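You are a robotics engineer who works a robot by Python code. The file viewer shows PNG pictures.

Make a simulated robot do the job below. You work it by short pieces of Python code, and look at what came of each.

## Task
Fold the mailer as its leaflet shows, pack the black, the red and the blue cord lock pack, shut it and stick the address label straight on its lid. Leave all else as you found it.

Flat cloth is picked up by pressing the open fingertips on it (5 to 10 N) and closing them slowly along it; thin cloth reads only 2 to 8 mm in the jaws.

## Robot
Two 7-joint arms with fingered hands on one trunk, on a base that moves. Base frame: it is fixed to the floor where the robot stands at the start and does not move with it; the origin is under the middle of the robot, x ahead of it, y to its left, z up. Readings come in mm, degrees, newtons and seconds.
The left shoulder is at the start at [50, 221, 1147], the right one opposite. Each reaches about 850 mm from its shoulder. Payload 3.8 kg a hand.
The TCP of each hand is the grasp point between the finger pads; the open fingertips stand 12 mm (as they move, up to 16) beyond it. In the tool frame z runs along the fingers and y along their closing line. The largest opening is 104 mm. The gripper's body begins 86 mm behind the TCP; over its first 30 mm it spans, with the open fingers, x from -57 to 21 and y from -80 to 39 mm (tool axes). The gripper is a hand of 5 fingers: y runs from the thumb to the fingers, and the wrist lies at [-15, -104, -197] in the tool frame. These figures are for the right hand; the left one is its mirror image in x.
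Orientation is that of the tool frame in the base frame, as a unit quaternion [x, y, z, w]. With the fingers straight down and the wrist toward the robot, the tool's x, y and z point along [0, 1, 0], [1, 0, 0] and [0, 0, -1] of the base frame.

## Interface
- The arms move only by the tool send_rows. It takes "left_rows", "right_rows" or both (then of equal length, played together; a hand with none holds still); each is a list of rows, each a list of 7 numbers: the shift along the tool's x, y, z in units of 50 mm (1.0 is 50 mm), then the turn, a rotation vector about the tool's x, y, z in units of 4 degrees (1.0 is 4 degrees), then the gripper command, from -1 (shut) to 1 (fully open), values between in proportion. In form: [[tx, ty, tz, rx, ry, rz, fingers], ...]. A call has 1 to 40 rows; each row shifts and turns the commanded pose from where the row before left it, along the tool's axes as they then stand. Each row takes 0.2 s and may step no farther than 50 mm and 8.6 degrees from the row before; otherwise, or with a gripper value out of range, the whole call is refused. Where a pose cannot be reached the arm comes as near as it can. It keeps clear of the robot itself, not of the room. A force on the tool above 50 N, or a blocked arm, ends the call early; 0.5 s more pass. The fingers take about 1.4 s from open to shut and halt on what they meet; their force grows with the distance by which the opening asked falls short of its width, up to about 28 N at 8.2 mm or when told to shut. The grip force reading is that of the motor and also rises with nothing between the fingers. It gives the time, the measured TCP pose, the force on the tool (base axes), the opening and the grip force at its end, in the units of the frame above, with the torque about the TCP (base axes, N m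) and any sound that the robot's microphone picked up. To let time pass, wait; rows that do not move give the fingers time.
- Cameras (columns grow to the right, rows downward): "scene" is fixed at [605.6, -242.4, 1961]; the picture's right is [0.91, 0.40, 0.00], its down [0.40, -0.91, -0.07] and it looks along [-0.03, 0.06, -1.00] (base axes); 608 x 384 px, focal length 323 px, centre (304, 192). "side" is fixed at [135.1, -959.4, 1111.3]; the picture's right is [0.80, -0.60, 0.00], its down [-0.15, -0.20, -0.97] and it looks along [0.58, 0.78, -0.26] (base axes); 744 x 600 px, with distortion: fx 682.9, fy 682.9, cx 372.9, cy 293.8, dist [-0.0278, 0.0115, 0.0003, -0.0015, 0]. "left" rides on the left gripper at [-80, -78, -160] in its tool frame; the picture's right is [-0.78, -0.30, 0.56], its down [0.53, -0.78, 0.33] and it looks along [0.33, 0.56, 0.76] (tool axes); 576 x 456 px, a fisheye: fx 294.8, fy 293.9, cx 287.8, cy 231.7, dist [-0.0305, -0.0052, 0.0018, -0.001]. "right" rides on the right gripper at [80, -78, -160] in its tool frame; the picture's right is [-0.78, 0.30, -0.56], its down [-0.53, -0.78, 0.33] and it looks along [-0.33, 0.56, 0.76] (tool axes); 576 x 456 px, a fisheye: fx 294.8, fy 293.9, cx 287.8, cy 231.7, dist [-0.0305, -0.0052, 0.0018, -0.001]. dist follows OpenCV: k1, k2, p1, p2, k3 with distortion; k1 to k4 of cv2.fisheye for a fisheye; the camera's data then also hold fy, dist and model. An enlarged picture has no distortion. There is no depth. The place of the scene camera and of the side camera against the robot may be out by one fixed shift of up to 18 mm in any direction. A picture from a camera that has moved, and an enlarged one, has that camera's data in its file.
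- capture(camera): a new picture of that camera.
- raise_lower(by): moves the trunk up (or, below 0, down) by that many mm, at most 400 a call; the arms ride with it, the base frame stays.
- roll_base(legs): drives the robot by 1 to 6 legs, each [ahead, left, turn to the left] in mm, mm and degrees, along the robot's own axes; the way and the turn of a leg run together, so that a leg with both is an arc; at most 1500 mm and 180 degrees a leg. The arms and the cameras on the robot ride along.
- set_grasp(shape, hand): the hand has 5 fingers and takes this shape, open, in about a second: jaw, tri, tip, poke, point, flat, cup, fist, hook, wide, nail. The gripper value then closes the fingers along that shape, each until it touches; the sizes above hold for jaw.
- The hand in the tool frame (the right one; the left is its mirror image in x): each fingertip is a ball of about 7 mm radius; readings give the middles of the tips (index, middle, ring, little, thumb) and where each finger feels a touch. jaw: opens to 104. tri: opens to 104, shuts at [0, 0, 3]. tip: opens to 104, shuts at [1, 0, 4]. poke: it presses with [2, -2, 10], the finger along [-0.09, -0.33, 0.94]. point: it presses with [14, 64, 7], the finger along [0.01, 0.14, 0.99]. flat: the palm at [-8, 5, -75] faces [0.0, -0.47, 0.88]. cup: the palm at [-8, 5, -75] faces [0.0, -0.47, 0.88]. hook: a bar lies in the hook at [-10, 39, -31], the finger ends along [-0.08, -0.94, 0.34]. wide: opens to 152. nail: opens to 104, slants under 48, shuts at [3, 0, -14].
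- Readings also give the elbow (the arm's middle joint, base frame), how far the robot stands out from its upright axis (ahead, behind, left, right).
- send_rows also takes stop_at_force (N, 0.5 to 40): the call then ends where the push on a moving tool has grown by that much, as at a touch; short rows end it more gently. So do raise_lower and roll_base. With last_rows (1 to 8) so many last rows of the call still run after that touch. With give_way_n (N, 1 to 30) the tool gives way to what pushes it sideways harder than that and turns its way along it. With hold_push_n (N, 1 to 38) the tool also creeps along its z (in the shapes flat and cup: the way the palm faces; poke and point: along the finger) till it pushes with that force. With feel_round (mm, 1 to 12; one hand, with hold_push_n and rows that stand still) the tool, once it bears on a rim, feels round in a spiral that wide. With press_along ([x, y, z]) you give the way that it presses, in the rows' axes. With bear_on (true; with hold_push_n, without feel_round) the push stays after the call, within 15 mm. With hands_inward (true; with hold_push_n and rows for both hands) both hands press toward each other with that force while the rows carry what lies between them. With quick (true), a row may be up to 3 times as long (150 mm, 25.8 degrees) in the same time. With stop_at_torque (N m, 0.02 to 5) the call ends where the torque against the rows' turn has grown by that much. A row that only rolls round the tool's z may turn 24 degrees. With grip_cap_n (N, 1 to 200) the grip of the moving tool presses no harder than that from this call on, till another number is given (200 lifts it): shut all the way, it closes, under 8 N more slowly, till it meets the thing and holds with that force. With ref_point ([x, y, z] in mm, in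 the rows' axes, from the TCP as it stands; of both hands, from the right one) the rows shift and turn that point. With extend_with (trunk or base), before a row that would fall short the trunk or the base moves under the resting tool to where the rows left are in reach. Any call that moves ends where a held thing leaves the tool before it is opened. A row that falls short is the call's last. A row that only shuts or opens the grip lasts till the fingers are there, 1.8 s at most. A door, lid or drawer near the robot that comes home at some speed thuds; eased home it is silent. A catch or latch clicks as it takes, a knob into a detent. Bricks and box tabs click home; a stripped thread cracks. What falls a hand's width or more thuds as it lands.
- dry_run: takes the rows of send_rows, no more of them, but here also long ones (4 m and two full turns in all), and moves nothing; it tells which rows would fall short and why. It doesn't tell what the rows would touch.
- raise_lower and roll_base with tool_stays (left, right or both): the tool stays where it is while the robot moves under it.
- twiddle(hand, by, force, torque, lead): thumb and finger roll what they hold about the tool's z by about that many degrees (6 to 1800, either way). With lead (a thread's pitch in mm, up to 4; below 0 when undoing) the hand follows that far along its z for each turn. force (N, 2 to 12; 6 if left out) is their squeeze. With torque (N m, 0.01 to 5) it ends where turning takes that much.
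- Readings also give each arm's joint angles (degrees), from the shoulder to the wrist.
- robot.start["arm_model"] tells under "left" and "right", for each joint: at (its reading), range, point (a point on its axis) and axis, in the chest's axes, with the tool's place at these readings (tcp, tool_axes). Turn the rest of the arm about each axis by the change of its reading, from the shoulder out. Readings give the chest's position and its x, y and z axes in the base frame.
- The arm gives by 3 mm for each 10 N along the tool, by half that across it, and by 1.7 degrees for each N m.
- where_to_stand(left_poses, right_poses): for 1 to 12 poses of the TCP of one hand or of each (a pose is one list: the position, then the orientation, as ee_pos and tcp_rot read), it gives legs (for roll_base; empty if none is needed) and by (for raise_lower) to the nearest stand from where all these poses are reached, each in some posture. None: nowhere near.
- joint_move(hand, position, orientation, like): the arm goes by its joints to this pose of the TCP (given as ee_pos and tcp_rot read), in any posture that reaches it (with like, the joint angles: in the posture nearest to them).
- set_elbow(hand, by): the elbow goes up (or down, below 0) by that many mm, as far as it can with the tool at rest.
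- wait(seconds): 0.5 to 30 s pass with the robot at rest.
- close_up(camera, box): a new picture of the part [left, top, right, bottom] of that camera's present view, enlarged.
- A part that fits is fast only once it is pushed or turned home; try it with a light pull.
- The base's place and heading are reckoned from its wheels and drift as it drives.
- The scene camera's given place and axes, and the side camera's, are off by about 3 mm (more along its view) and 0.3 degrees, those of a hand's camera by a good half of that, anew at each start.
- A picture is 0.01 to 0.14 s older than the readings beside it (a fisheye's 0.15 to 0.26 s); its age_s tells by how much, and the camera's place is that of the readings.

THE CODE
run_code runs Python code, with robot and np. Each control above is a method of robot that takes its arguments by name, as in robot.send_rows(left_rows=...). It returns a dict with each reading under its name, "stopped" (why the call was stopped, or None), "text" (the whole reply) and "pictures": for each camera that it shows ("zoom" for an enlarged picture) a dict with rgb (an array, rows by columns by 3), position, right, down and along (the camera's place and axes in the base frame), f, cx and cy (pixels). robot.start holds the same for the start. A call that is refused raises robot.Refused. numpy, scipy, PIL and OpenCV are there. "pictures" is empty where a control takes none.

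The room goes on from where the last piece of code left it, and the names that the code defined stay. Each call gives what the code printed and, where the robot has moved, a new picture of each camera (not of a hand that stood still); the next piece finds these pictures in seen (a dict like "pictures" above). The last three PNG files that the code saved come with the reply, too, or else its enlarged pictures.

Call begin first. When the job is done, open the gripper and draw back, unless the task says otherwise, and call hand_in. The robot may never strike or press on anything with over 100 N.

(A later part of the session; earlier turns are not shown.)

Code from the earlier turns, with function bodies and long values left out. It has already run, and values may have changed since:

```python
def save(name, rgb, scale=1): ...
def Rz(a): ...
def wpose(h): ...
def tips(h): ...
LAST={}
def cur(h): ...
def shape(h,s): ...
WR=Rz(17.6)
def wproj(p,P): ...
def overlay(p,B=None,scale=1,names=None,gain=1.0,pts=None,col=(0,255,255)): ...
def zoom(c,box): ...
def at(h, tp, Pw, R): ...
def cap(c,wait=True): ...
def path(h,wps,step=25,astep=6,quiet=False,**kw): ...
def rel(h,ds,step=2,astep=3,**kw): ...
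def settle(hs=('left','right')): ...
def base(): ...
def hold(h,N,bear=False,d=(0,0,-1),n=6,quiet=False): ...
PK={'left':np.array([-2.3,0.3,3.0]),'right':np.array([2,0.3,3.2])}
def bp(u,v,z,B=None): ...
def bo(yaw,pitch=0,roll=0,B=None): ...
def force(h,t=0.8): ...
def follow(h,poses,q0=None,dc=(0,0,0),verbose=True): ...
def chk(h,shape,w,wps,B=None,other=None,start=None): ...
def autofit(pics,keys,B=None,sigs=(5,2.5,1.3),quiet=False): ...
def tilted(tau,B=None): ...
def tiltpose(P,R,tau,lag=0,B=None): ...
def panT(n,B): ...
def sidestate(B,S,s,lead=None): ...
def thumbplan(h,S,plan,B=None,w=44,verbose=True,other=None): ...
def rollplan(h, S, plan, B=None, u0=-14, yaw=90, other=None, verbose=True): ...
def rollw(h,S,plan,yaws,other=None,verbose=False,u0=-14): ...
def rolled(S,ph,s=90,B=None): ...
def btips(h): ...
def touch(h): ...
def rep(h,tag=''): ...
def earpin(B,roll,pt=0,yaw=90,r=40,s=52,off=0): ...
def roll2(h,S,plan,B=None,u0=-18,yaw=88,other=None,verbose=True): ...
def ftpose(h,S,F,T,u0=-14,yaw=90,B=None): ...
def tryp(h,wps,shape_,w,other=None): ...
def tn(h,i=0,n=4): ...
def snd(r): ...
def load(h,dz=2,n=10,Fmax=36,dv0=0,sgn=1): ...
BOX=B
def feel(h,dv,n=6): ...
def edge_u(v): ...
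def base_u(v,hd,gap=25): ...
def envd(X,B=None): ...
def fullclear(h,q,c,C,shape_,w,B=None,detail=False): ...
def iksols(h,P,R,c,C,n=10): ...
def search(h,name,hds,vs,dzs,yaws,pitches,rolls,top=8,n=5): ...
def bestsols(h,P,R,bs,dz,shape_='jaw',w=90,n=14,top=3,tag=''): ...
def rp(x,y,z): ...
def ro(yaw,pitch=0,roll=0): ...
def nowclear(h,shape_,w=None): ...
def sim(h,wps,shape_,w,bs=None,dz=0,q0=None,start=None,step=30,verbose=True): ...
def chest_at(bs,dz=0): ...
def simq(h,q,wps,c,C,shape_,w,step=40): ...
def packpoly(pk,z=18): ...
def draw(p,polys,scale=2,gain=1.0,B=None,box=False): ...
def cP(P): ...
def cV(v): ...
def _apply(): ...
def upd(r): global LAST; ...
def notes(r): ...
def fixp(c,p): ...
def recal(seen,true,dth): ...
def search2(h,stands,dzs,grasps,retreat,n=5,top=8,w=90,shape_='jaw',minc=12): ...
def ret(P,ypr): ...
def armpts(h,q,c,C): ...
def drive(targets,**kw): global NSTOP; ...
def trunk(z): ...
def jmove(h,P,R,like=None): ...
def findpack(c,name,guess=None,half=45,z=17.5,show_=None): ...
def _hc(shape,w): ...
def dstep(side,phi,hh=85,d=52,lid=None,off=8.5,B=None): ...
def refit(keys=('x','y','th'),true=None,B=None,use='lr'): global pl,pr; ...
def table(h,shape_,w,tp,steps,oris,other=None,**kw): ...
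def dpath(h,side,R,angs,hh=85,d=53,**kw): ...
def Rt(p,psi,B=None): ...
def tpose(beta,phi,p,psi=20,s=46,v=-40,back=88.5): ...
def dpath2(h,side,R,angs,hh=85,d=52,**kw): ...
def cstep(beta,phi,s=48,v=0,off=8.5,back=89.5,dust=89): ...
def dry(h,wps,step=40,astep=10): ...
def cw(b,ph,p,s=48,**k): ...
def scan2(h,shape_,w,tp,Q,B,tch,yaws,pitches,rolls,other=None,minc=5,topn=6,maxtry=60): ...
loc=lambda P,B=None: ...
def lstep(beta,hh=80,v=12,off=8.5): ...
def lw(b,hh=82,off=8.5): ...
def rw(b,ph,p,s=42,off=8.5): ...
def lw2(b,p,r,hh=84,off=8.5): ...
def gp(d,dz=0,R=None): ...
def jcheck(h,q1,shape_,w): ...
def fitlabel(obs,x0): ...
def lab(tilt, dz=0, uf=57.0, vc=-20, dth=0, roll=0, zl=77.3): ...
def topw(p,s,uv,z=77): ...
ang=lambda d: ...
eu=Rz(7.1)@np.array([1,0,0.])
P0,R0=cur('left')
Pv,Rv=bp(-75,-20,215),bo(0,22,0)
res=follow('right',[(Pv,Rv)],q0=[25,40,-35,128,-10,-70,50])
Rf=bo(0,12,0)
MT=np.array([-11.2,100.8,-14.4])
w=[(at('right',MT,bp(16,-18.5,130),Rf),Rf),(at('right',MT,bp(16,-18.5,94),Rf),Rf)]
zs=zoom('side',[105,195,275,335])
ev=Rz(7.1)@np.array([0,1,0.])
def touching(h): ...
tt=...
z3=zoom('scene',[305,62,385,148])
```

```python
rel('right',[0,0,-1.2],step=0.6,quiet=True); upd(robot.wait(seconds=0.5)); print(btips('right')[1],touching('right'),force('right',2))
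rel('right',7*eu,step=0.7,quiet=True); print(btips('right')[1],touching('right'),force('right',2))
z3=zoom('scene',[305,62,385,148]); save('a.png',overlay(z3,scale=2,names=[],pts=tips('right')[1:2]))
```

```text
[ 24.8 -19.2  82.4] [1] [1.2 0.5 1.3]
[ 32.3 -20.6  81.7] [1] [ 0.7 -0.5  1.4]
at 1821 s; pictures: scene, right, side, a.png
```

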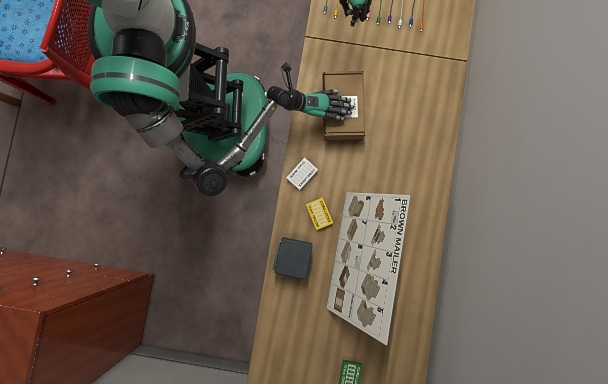

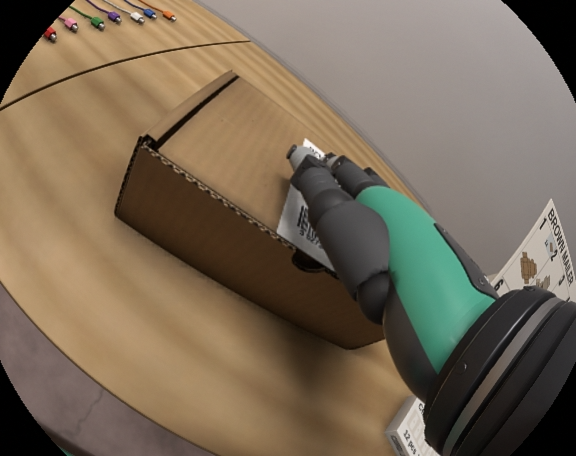

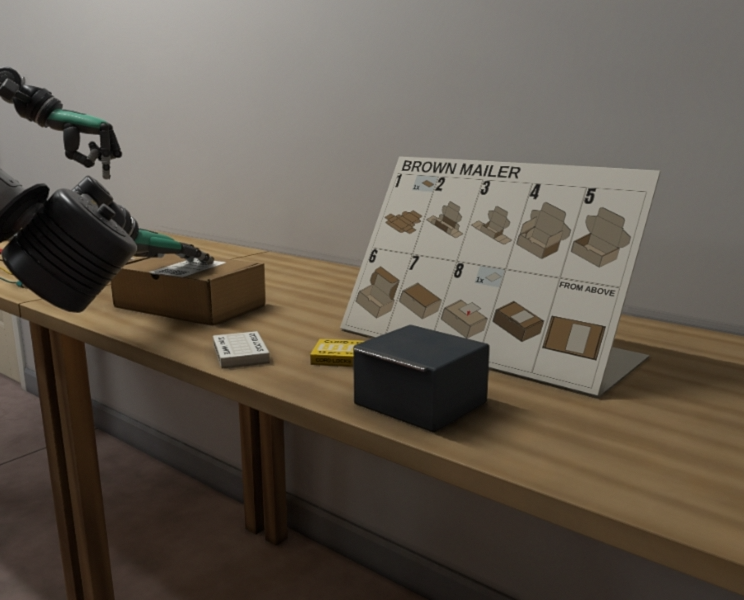

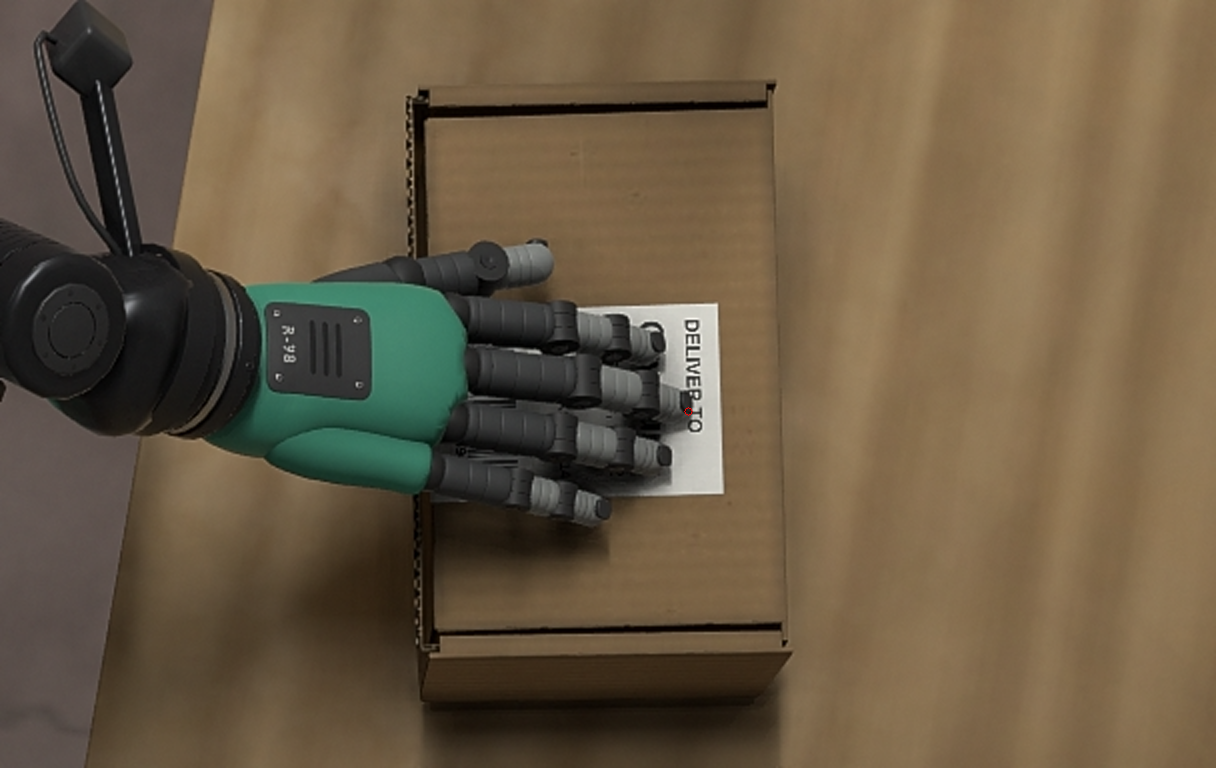

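```python
P0,R0=cur('right')
path('right',[(P0+[0,0,25],R0),(bp(-85,-10,170),bo(0,25,0))],step=12,astep=3,quiet=True)
shape('right','poke')
Rn=bo(8,42,0)
w=[(at('right',PK['right'],bp(-95,-4,110),Rn),Rn),(at('right',PK['right'],bp(-88,-4,82),Rn),Rn)]
chk('right','poke',0,w); sim('right',w,'poke',0); dry('right',w)
path('right',w,step=12,astep=3)
Rl=bo(-50,16,-6); wl=[(at('left',PK['left'],bp(55,40,130),Rl),Rl)]
if chk('left','poke',0,wl,other=('right','poke',0,*wpose('right')))>15: path('left',wl,step=15,astep=3)
print(btips('right')[0])
pl=cap('left'); u_,v_=wproj(pl,bp(-72,0,77))[0]; print(u_,v_)
BX=[u_-50,v_-50,min(576,u_+50),min(456,v_+50)]
zl=zoom('left',BX); save('a.png',overlay(zl,scale=1.5,names=[],gain=1.3,pts=tips('right')[:1]))
z3=zoom('scene',[305,88,355,126]); save('b.png',overlay(z3,scale=1.8,names=[],pts=tips('right')[:1]))
zs=zoom('side',[125,245,195,305]); save('c.png',overlay(zs,scale=1.2,names=[],gain=1.5,pts=tips('right')[:1]))
```

```text
clear [(31.6, 'front:f0'), (5.4, 'front:f0')]
[-153.  -11.  112.] (31.1, 'box:f0') err 0.0 mg 12 [ 16  51 -49 127 -36 -48  80] el [-521. -362.  210.]
[-146.  -10.   84.] (4.9, 'box:f0') err 0.0 mg 22 [ 13  48 -48 122 -41 -45  82] el [-527. -351.  197.]
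3 every row is in reach
right fingertips at the last pose, as now bent (base frame): [[482.0, 115.0, 864.0], [458.0, 89.0, 893.0], [457.0, 69.0, 898.0], [462.0, 56.0, 900.0], [452.0, 108.0, 894.0]]
R P [-145.6   -9.    83.9] ypr [14.9 42.2 -0.2] F [-0.   0.2  0. ] w 0.1 idx [-145.    -6.6   80.7] th [-176.2  -10.8  112.7] el [-513 -358  211] q [ 18  50 -54 122 -41 -47  86] 
clear [(44.6, 'lid:f0')]
L P [ -7.9  58.5 132. ] ypr [-42.8  15.9  -6. ] F [-0.  -0.4 -1.1] w 0.0 idx [ -8.6  55.4 129.4] th [-19.6  67.1 172.1] el [-384  345  246] q [ 58  12 -46  69  58 -51 -12] 
[-88.6  -3.1  80.8]
502.8269710008205 286.89320707496563
at 1831 s; pictures: scene, right, left, side, a.png, b.png, c.png
```

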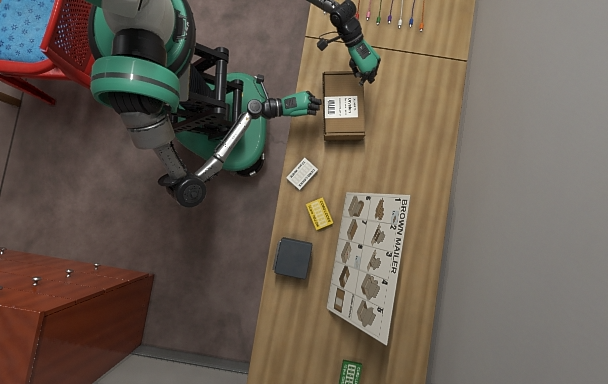

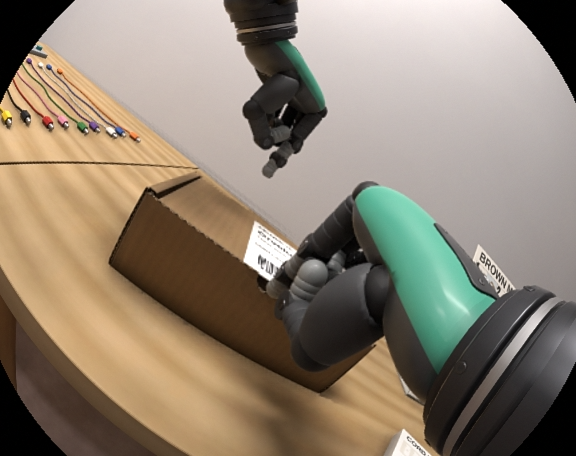

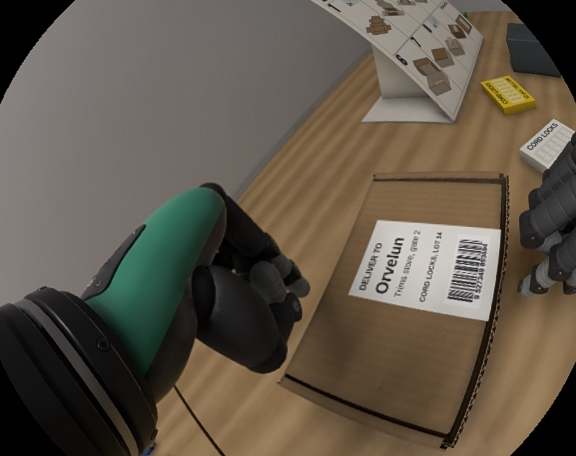

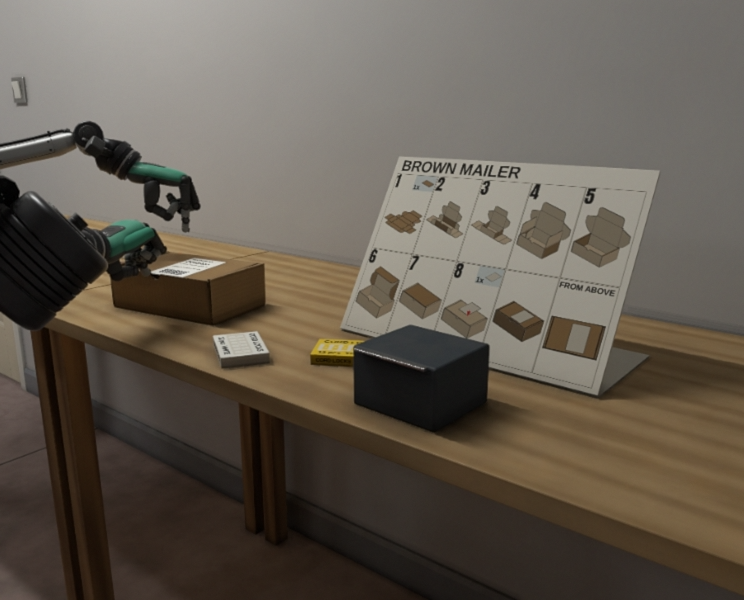

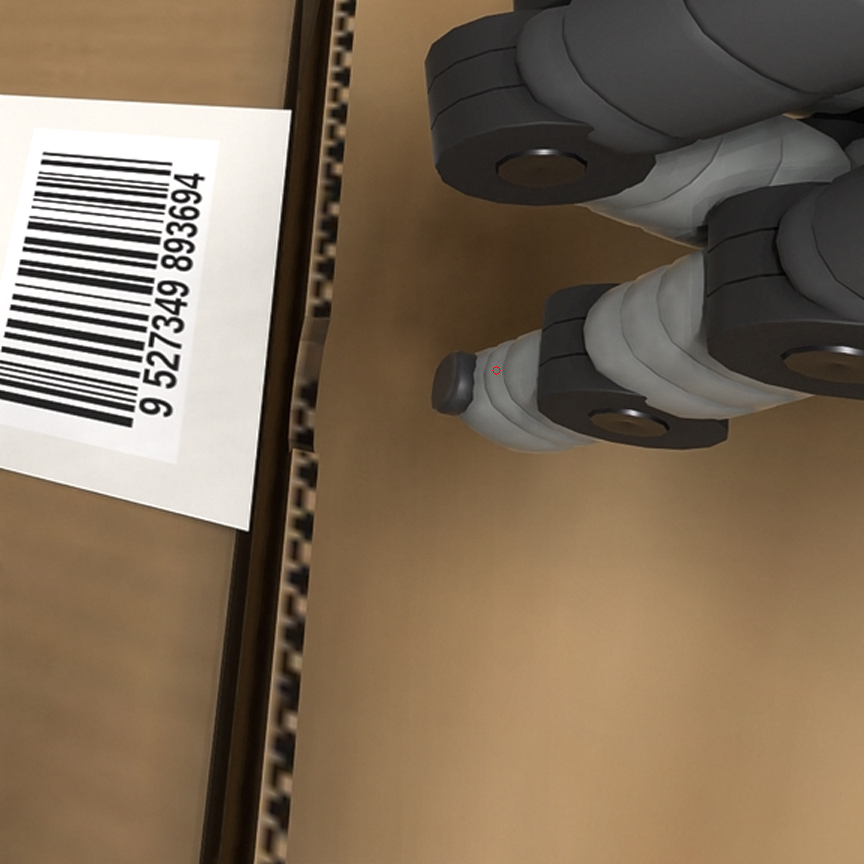

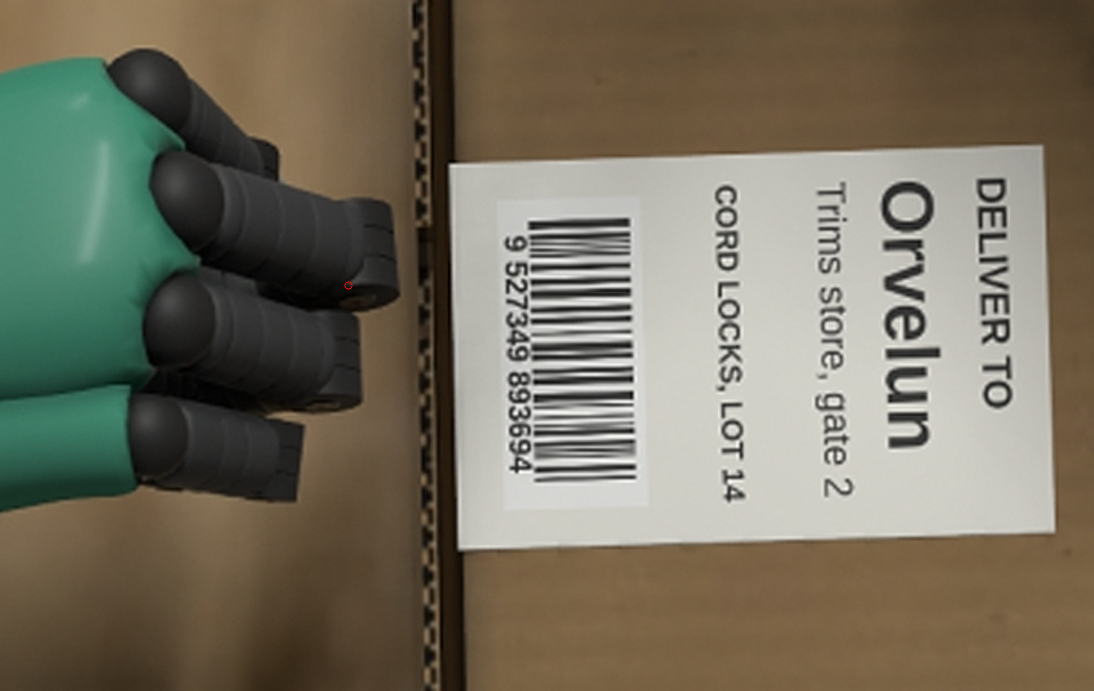

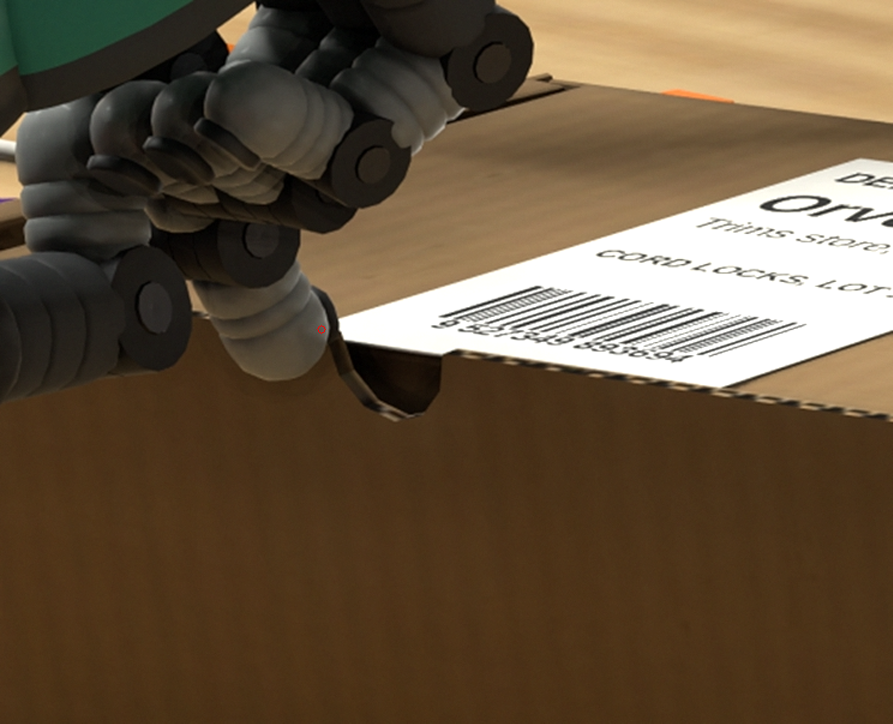

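```python
rel('right',7*eu-1*ev,step=2,quiet=True)
for k in range(20):
    rel('right',0.8*eu,step=1,quiet=True); upd(robot.wait(seconds=0.5))
    tt=touching('right'); print(k,btips('right')[0],tt)
    if tt: break
print(tn('right'))
zl=zoom('left',BX); save('a.png',overlay(zl,scale=1.5,names=[],gain=1.3))
zs=zoom('side',[125,245,195,305]); save('c.png',overlay(zs,scale=1.2,names=[],gain=1.5))
```

```text
0 [-82.4  -4.4  80.5] []
1 [-81.3  -4.6  79.9] []
2 [-81.2  -4.7  79.8] []
3 [-81.2  -4.7  79.8] []
4 [-80.1  -3.6  80.5] []
5 [-78.1  -4.8  81.8] []
6 [-77.9  -4.9  81.4] []
7 [-75.4  -4.4  80.8] []
8 [-75.1  -5.9  80.3] []
9 [-76.1  -5.   79.9] []
10 [-76.1  -5.   79.8] []
11 [-73.4  -5.3  80.9] []
12 [-73.5  -5.9  81.3] []
13 [-73.2  -4.7  81.2] []
14 [-71.8  -5.6  80.7] []
15 [-71.8  -5.6  80.6] []
16 [-69.9  -5.1  81.9] []
17 [-69.9  -5.1  81.9] []
18 [-68.7  -5.8  81.3] []
19 [-67.8  -4.4  82.8] []
None
at 1853 s; pictures: scene, right, side, a.png, c.png
```

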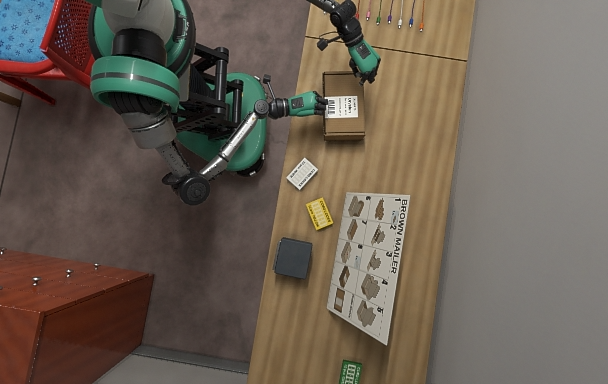

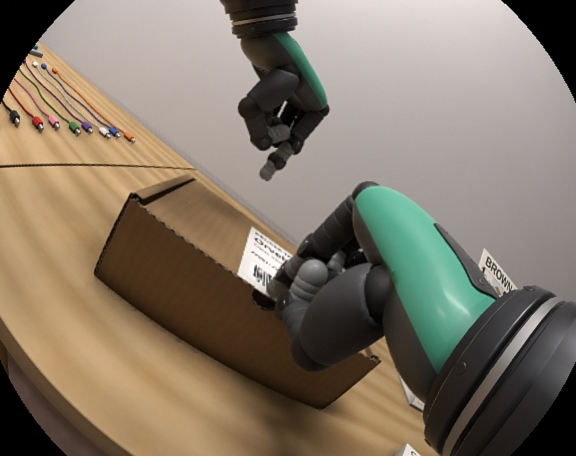

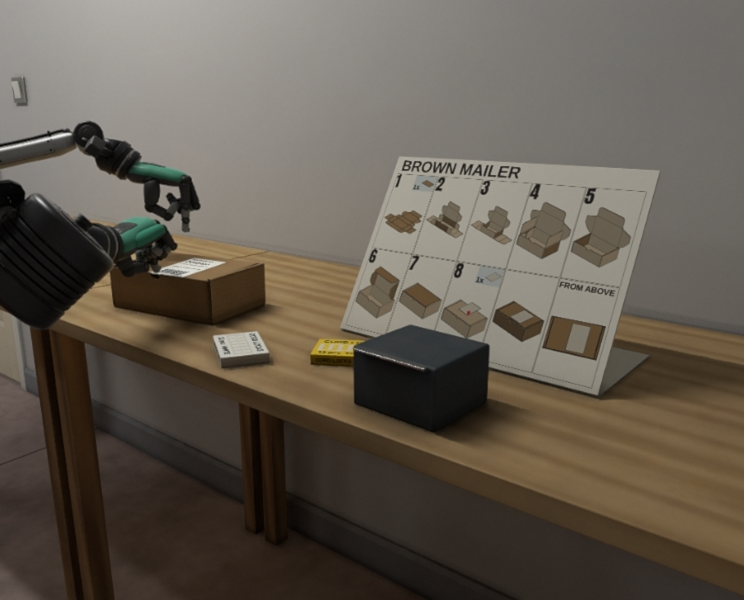

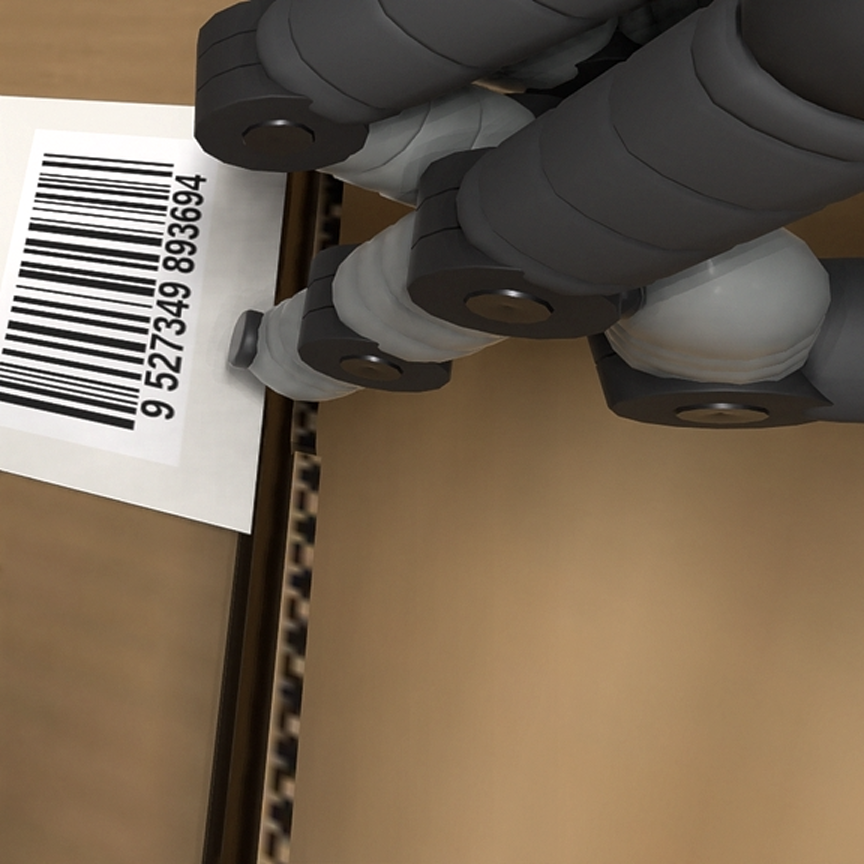

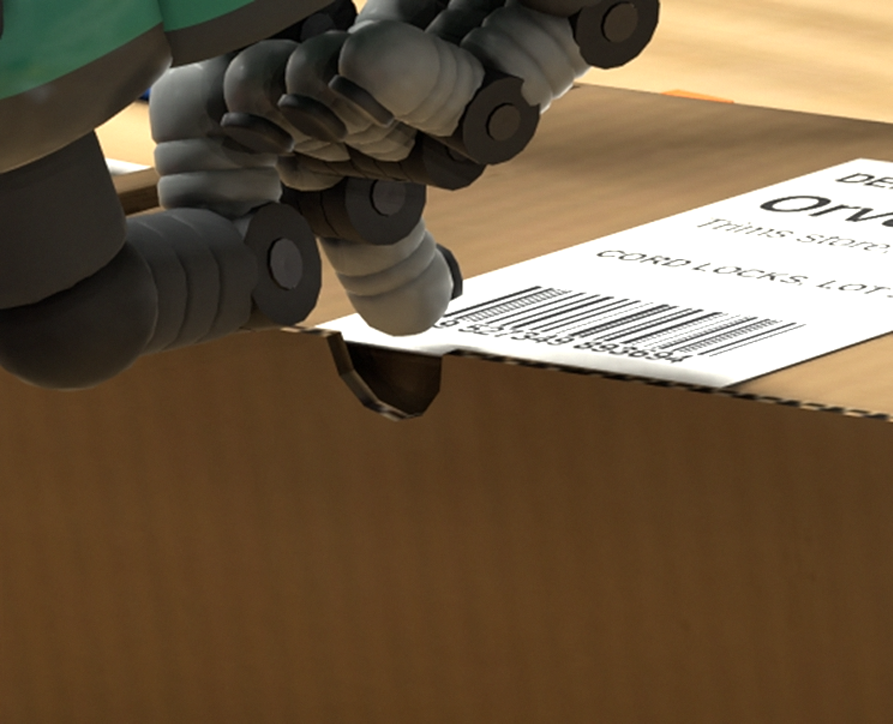

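```python
rel('right',[-16*eu+1*ev,[0,0,-6.5]],step=2,quiet=True)
for k in range(22):
    rel('right',0.8*eu,step=1,quiet=True); upd(robot.wait(seconds=0.5))
    tt=touching('right'); print(k,btips('right')[0],tt)
    if tt: break
print(tn('right'))
zl=zoom('left',BX); save('a.png',overlay(zl,scale=1.5,names=[],gain=1.3))
zs=zoom('side',[125,245,195,305]); save('c.png',overlay(zs,scale=1.2,names=[],gain=1.5))
```

```text
0 [-82.7  -5.1  73.2] []
1 [-82.7  -5.1  73.1] []
2 [-81.6  -5.8  74.4] []
3 [-80.4  -3.2  73.4] []
4 [-80.   -4.6  75.1] []
5 [-78.4  -3.9  76.3] []
6 [-77.7  -3.   75.4] []
7 [-77.5  -3.   75. ] []
8 [-77.5  -3.   75. ] []
9 [-75.8  -4.4  73.7] []
10 [-74.5  -4.9  75.7] []
11 [-74.5  -5.   75.6] []
12 [-71.9  -3.6  74.5] []
13 [-72.   -3.7  74.5] []
14 [-72.4  -4.4  75.6] []
15 [-69.7  -0.7  77.4] [0]
[ 7.5  4.1 -4.6]
at 1873 s; pictures: scene, right, side, a.png, c.png
```

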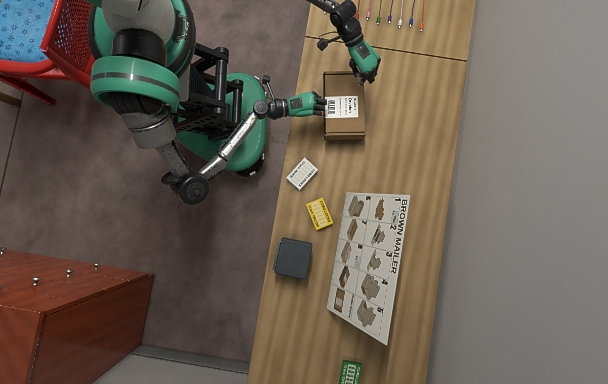

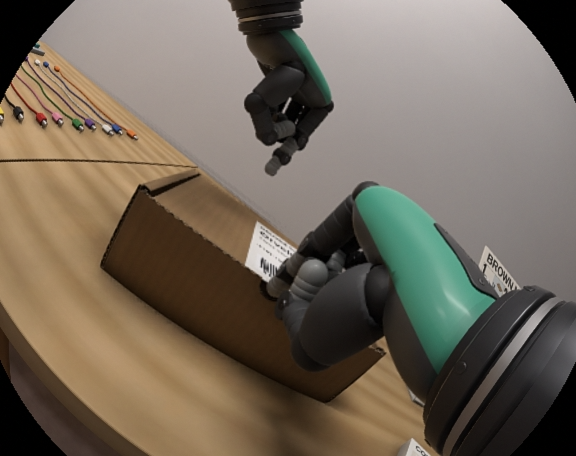

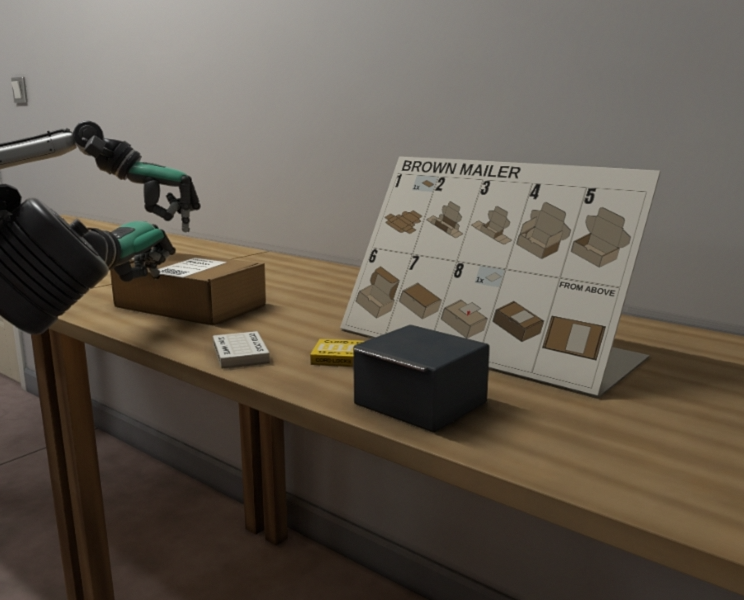

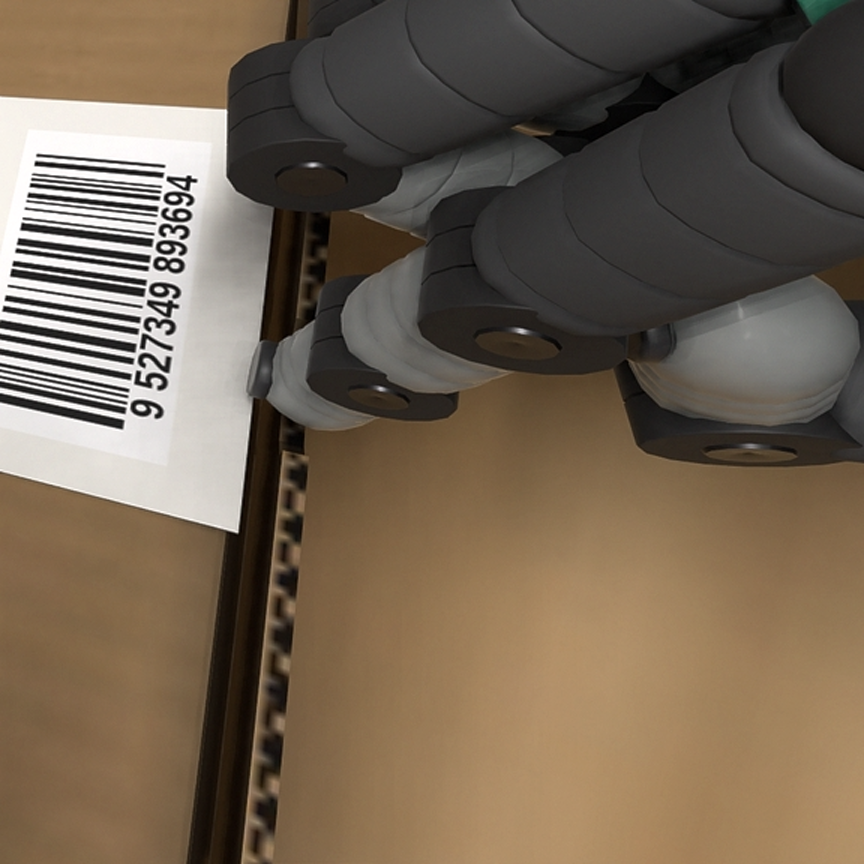

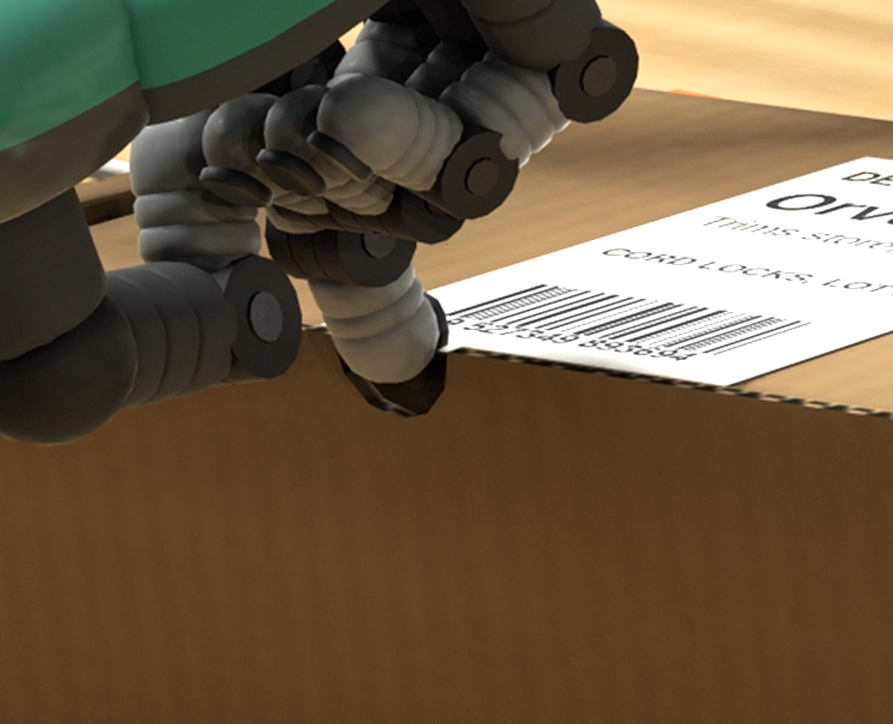

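```python
rel('right',3*eu-1*ev,step=0.7,quiet=True); print(btips('right')[0],tn('right'),force('right',2))
zl=zoom('left',BX); save('a.png',overlay(zl,scale=1.5,names=[],gain=1.3))
zs=zoom('side',[125,245,195,305]); save('c.png',overlay(zs,scale=1.2,names=[],gain=1.5))
rel('right',-18*eu,step=3,quiet=True)
zl=zoom('left',BX); save('b.png',overlay(zl,scale=1.5,names=[],gain=1.3))
```

```text
[-68.2  -4.8  76.4] [ 5.4  2.3 -3.9] [0.3 0.5 0.2]
at 1880 s; pictures: scene, right, side, a.png, c.png, b.png
```

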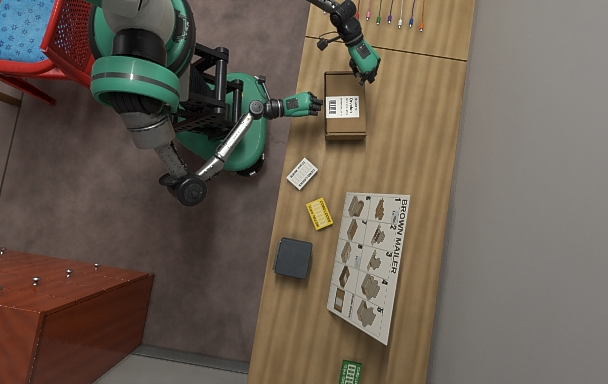

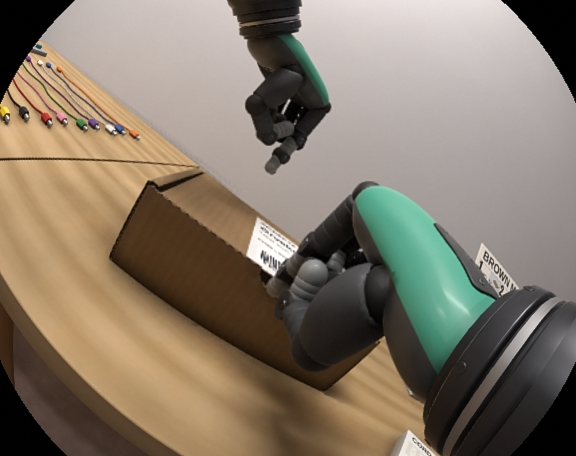

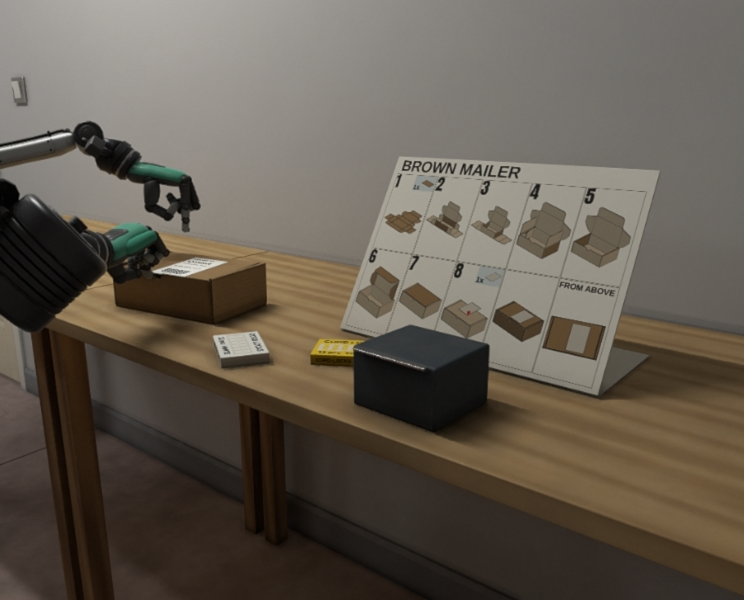

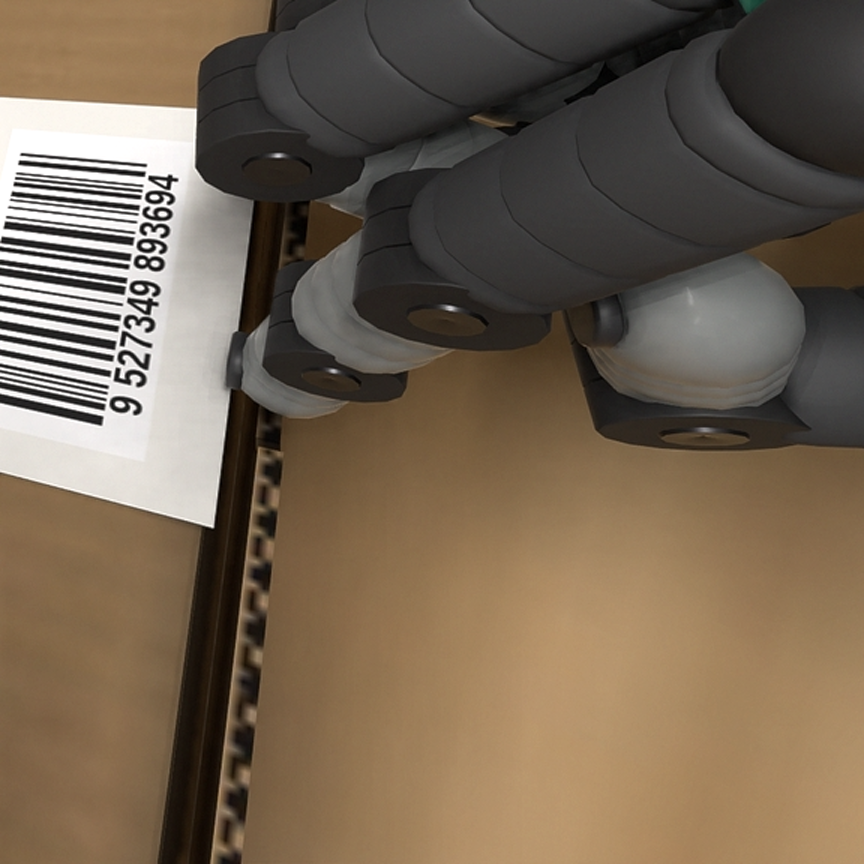

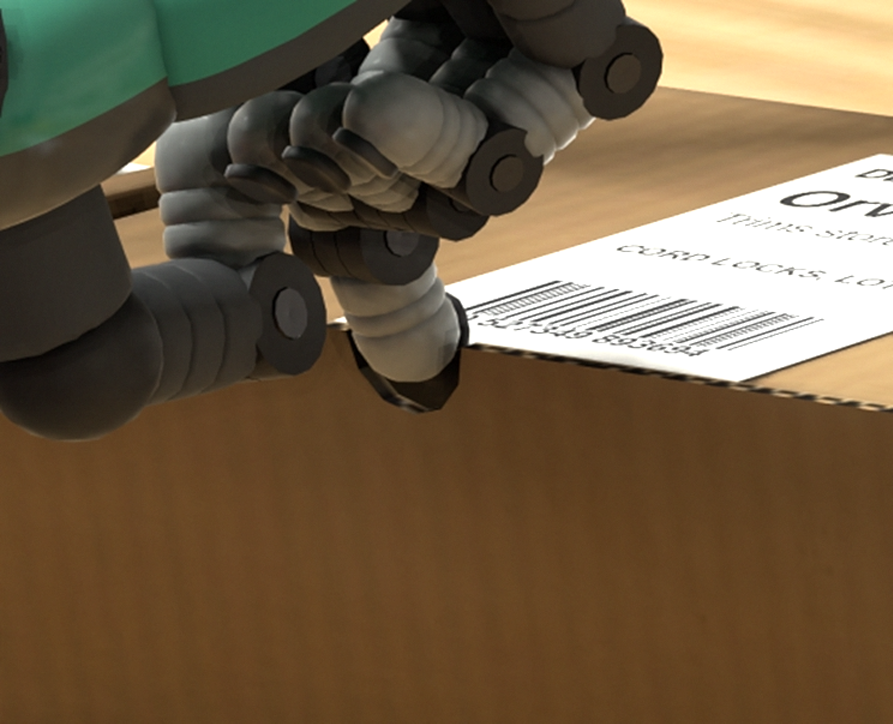

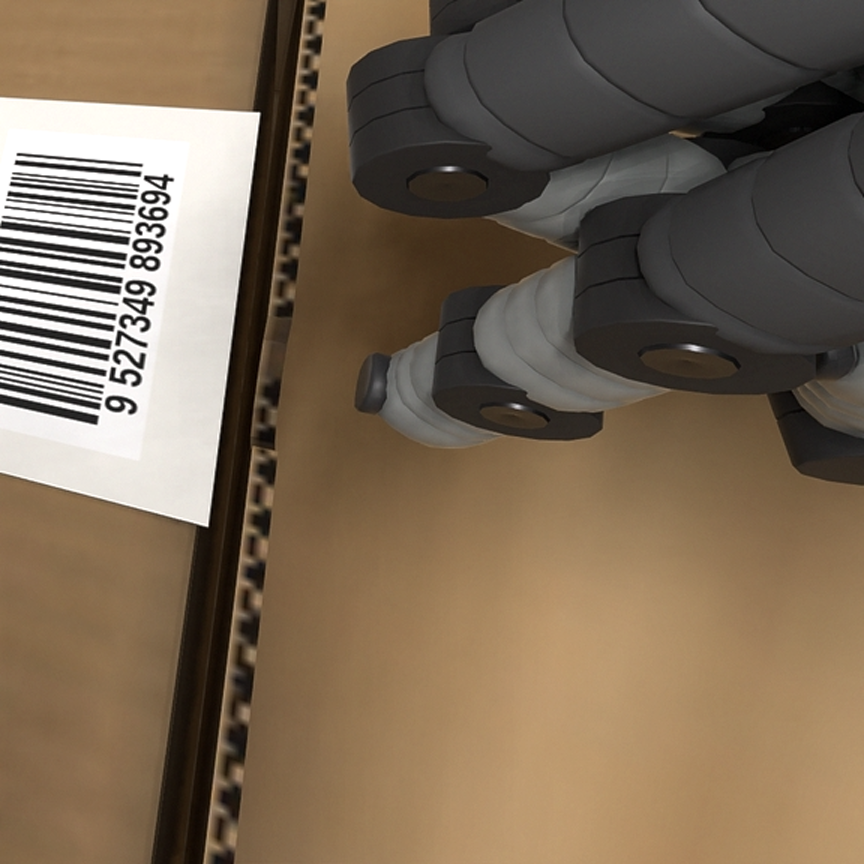

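```python
P0,R0=cur('right')
w=[(P0-25*eu+[0,0,25],R0),(P0-45*eu-130*ev+[0,0,45],bo(15,42,0))]
sim('right',w,'poke',0); path('right',w,step=15,astep=3,quiet=True)
pl=cap('left'); B=autofit([pl],['x','y','th'],{**BOX,'x':-52})
BOX.update(x=-52.6,y=7.8,th=7.2)
Rl=bo(-50,17,-6); oth=('right','poke',0,*wpose('right'))
def press(u,v,N=9,stay=False):
    w=[(at('left',PK['left'],bp(u+5,v,96),Rl),Rl)]
    if chk('left','poke',0,w,other=oth)<6: return
    path('left',w,step=12,astep=3,quiet=True)
    rel('left',[0,0,-18],step=1.5,stop_at_force=2.5,quiet=True)
    hold('left',N,n=12,bear=stay,quiet=True); print(u,v,btips('left')[0],force('left',1))
    if not stay:
        rel('left',[0,0,16],step=4,quiet=True); settle(('left',))
for u,v in((30,5),(30,-41),(-50,-41),(-50,5)): press(u,v)
press(-11,-17.5,N=11,stay=True)
z3=zoom('scene',[305,62,385,148]); save('a.png',overlay(z3,scale=2,names=[]))
zs=zoom('side',[105,195,275,335]); save('b.png',overlay(zs,scale=1.5,names=[],gain=1.5))
```

```text
[-166.  -14.  103.] (14.6, 'box:f0') err 0.0 mg 16 [ 14  52 -50 128 -39 -49  83] el [-528. -367.  214.]
[-170. -145.  123.] (36.3, 'box:f0') err 0.0 mg 13 [-11  87 -25 129 -58 -33 128] el [-549. -442.  373.]
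{'x': -50.7, 'y': 8.5, 'th': 6.4}
clear [(11.1, 'lid:f0')]
  > stopped in row 11 (left hand): the force on the tool changed by as much as was asked
30 5 [35.   5.6 82.1] [ 3.  -1.7  8.2]
off by [ 0.3  1.  -4.5]
clear [(9.0, 'lid:f0')]
off by [ 0.4 -3.6 -2.2]
  > stopped in row 11 (left hand): the force on the tool changed by as much as was asked
30 -41 [ 35.7 -41.4  81.4] [-1.7  3.   7.6]
off by [-1.7 -0.4 -7.2]
clear [(6.1, 'lid:f0')]
off by [1.4 0.3 3.9]
-50 -41 [-44.  -39.6  78.8] [-1.3  0.1  8.8]
off by [ 1.6  1.5 -5.2]
clear [(8.3, 'lid:f0')]
  > stopped in row 12 (left hand): the force on the tool changed by as much as was asked
-50 5 [-44.4   1.3  81.1] [0.2 0.5 9. ]
off by [-0.9  1.2 -6.8]
clear [(7.2, 'lid:f0')]
  > stopped in row 12 (left hand): the force on the tool changed by as much as was asked
-11 -17.5 [ -4.6 -16.8  81.7] [-2.   3.8  9.8]
at 1930 s; pictures: scene, right, left, side, a.png, b.png
```

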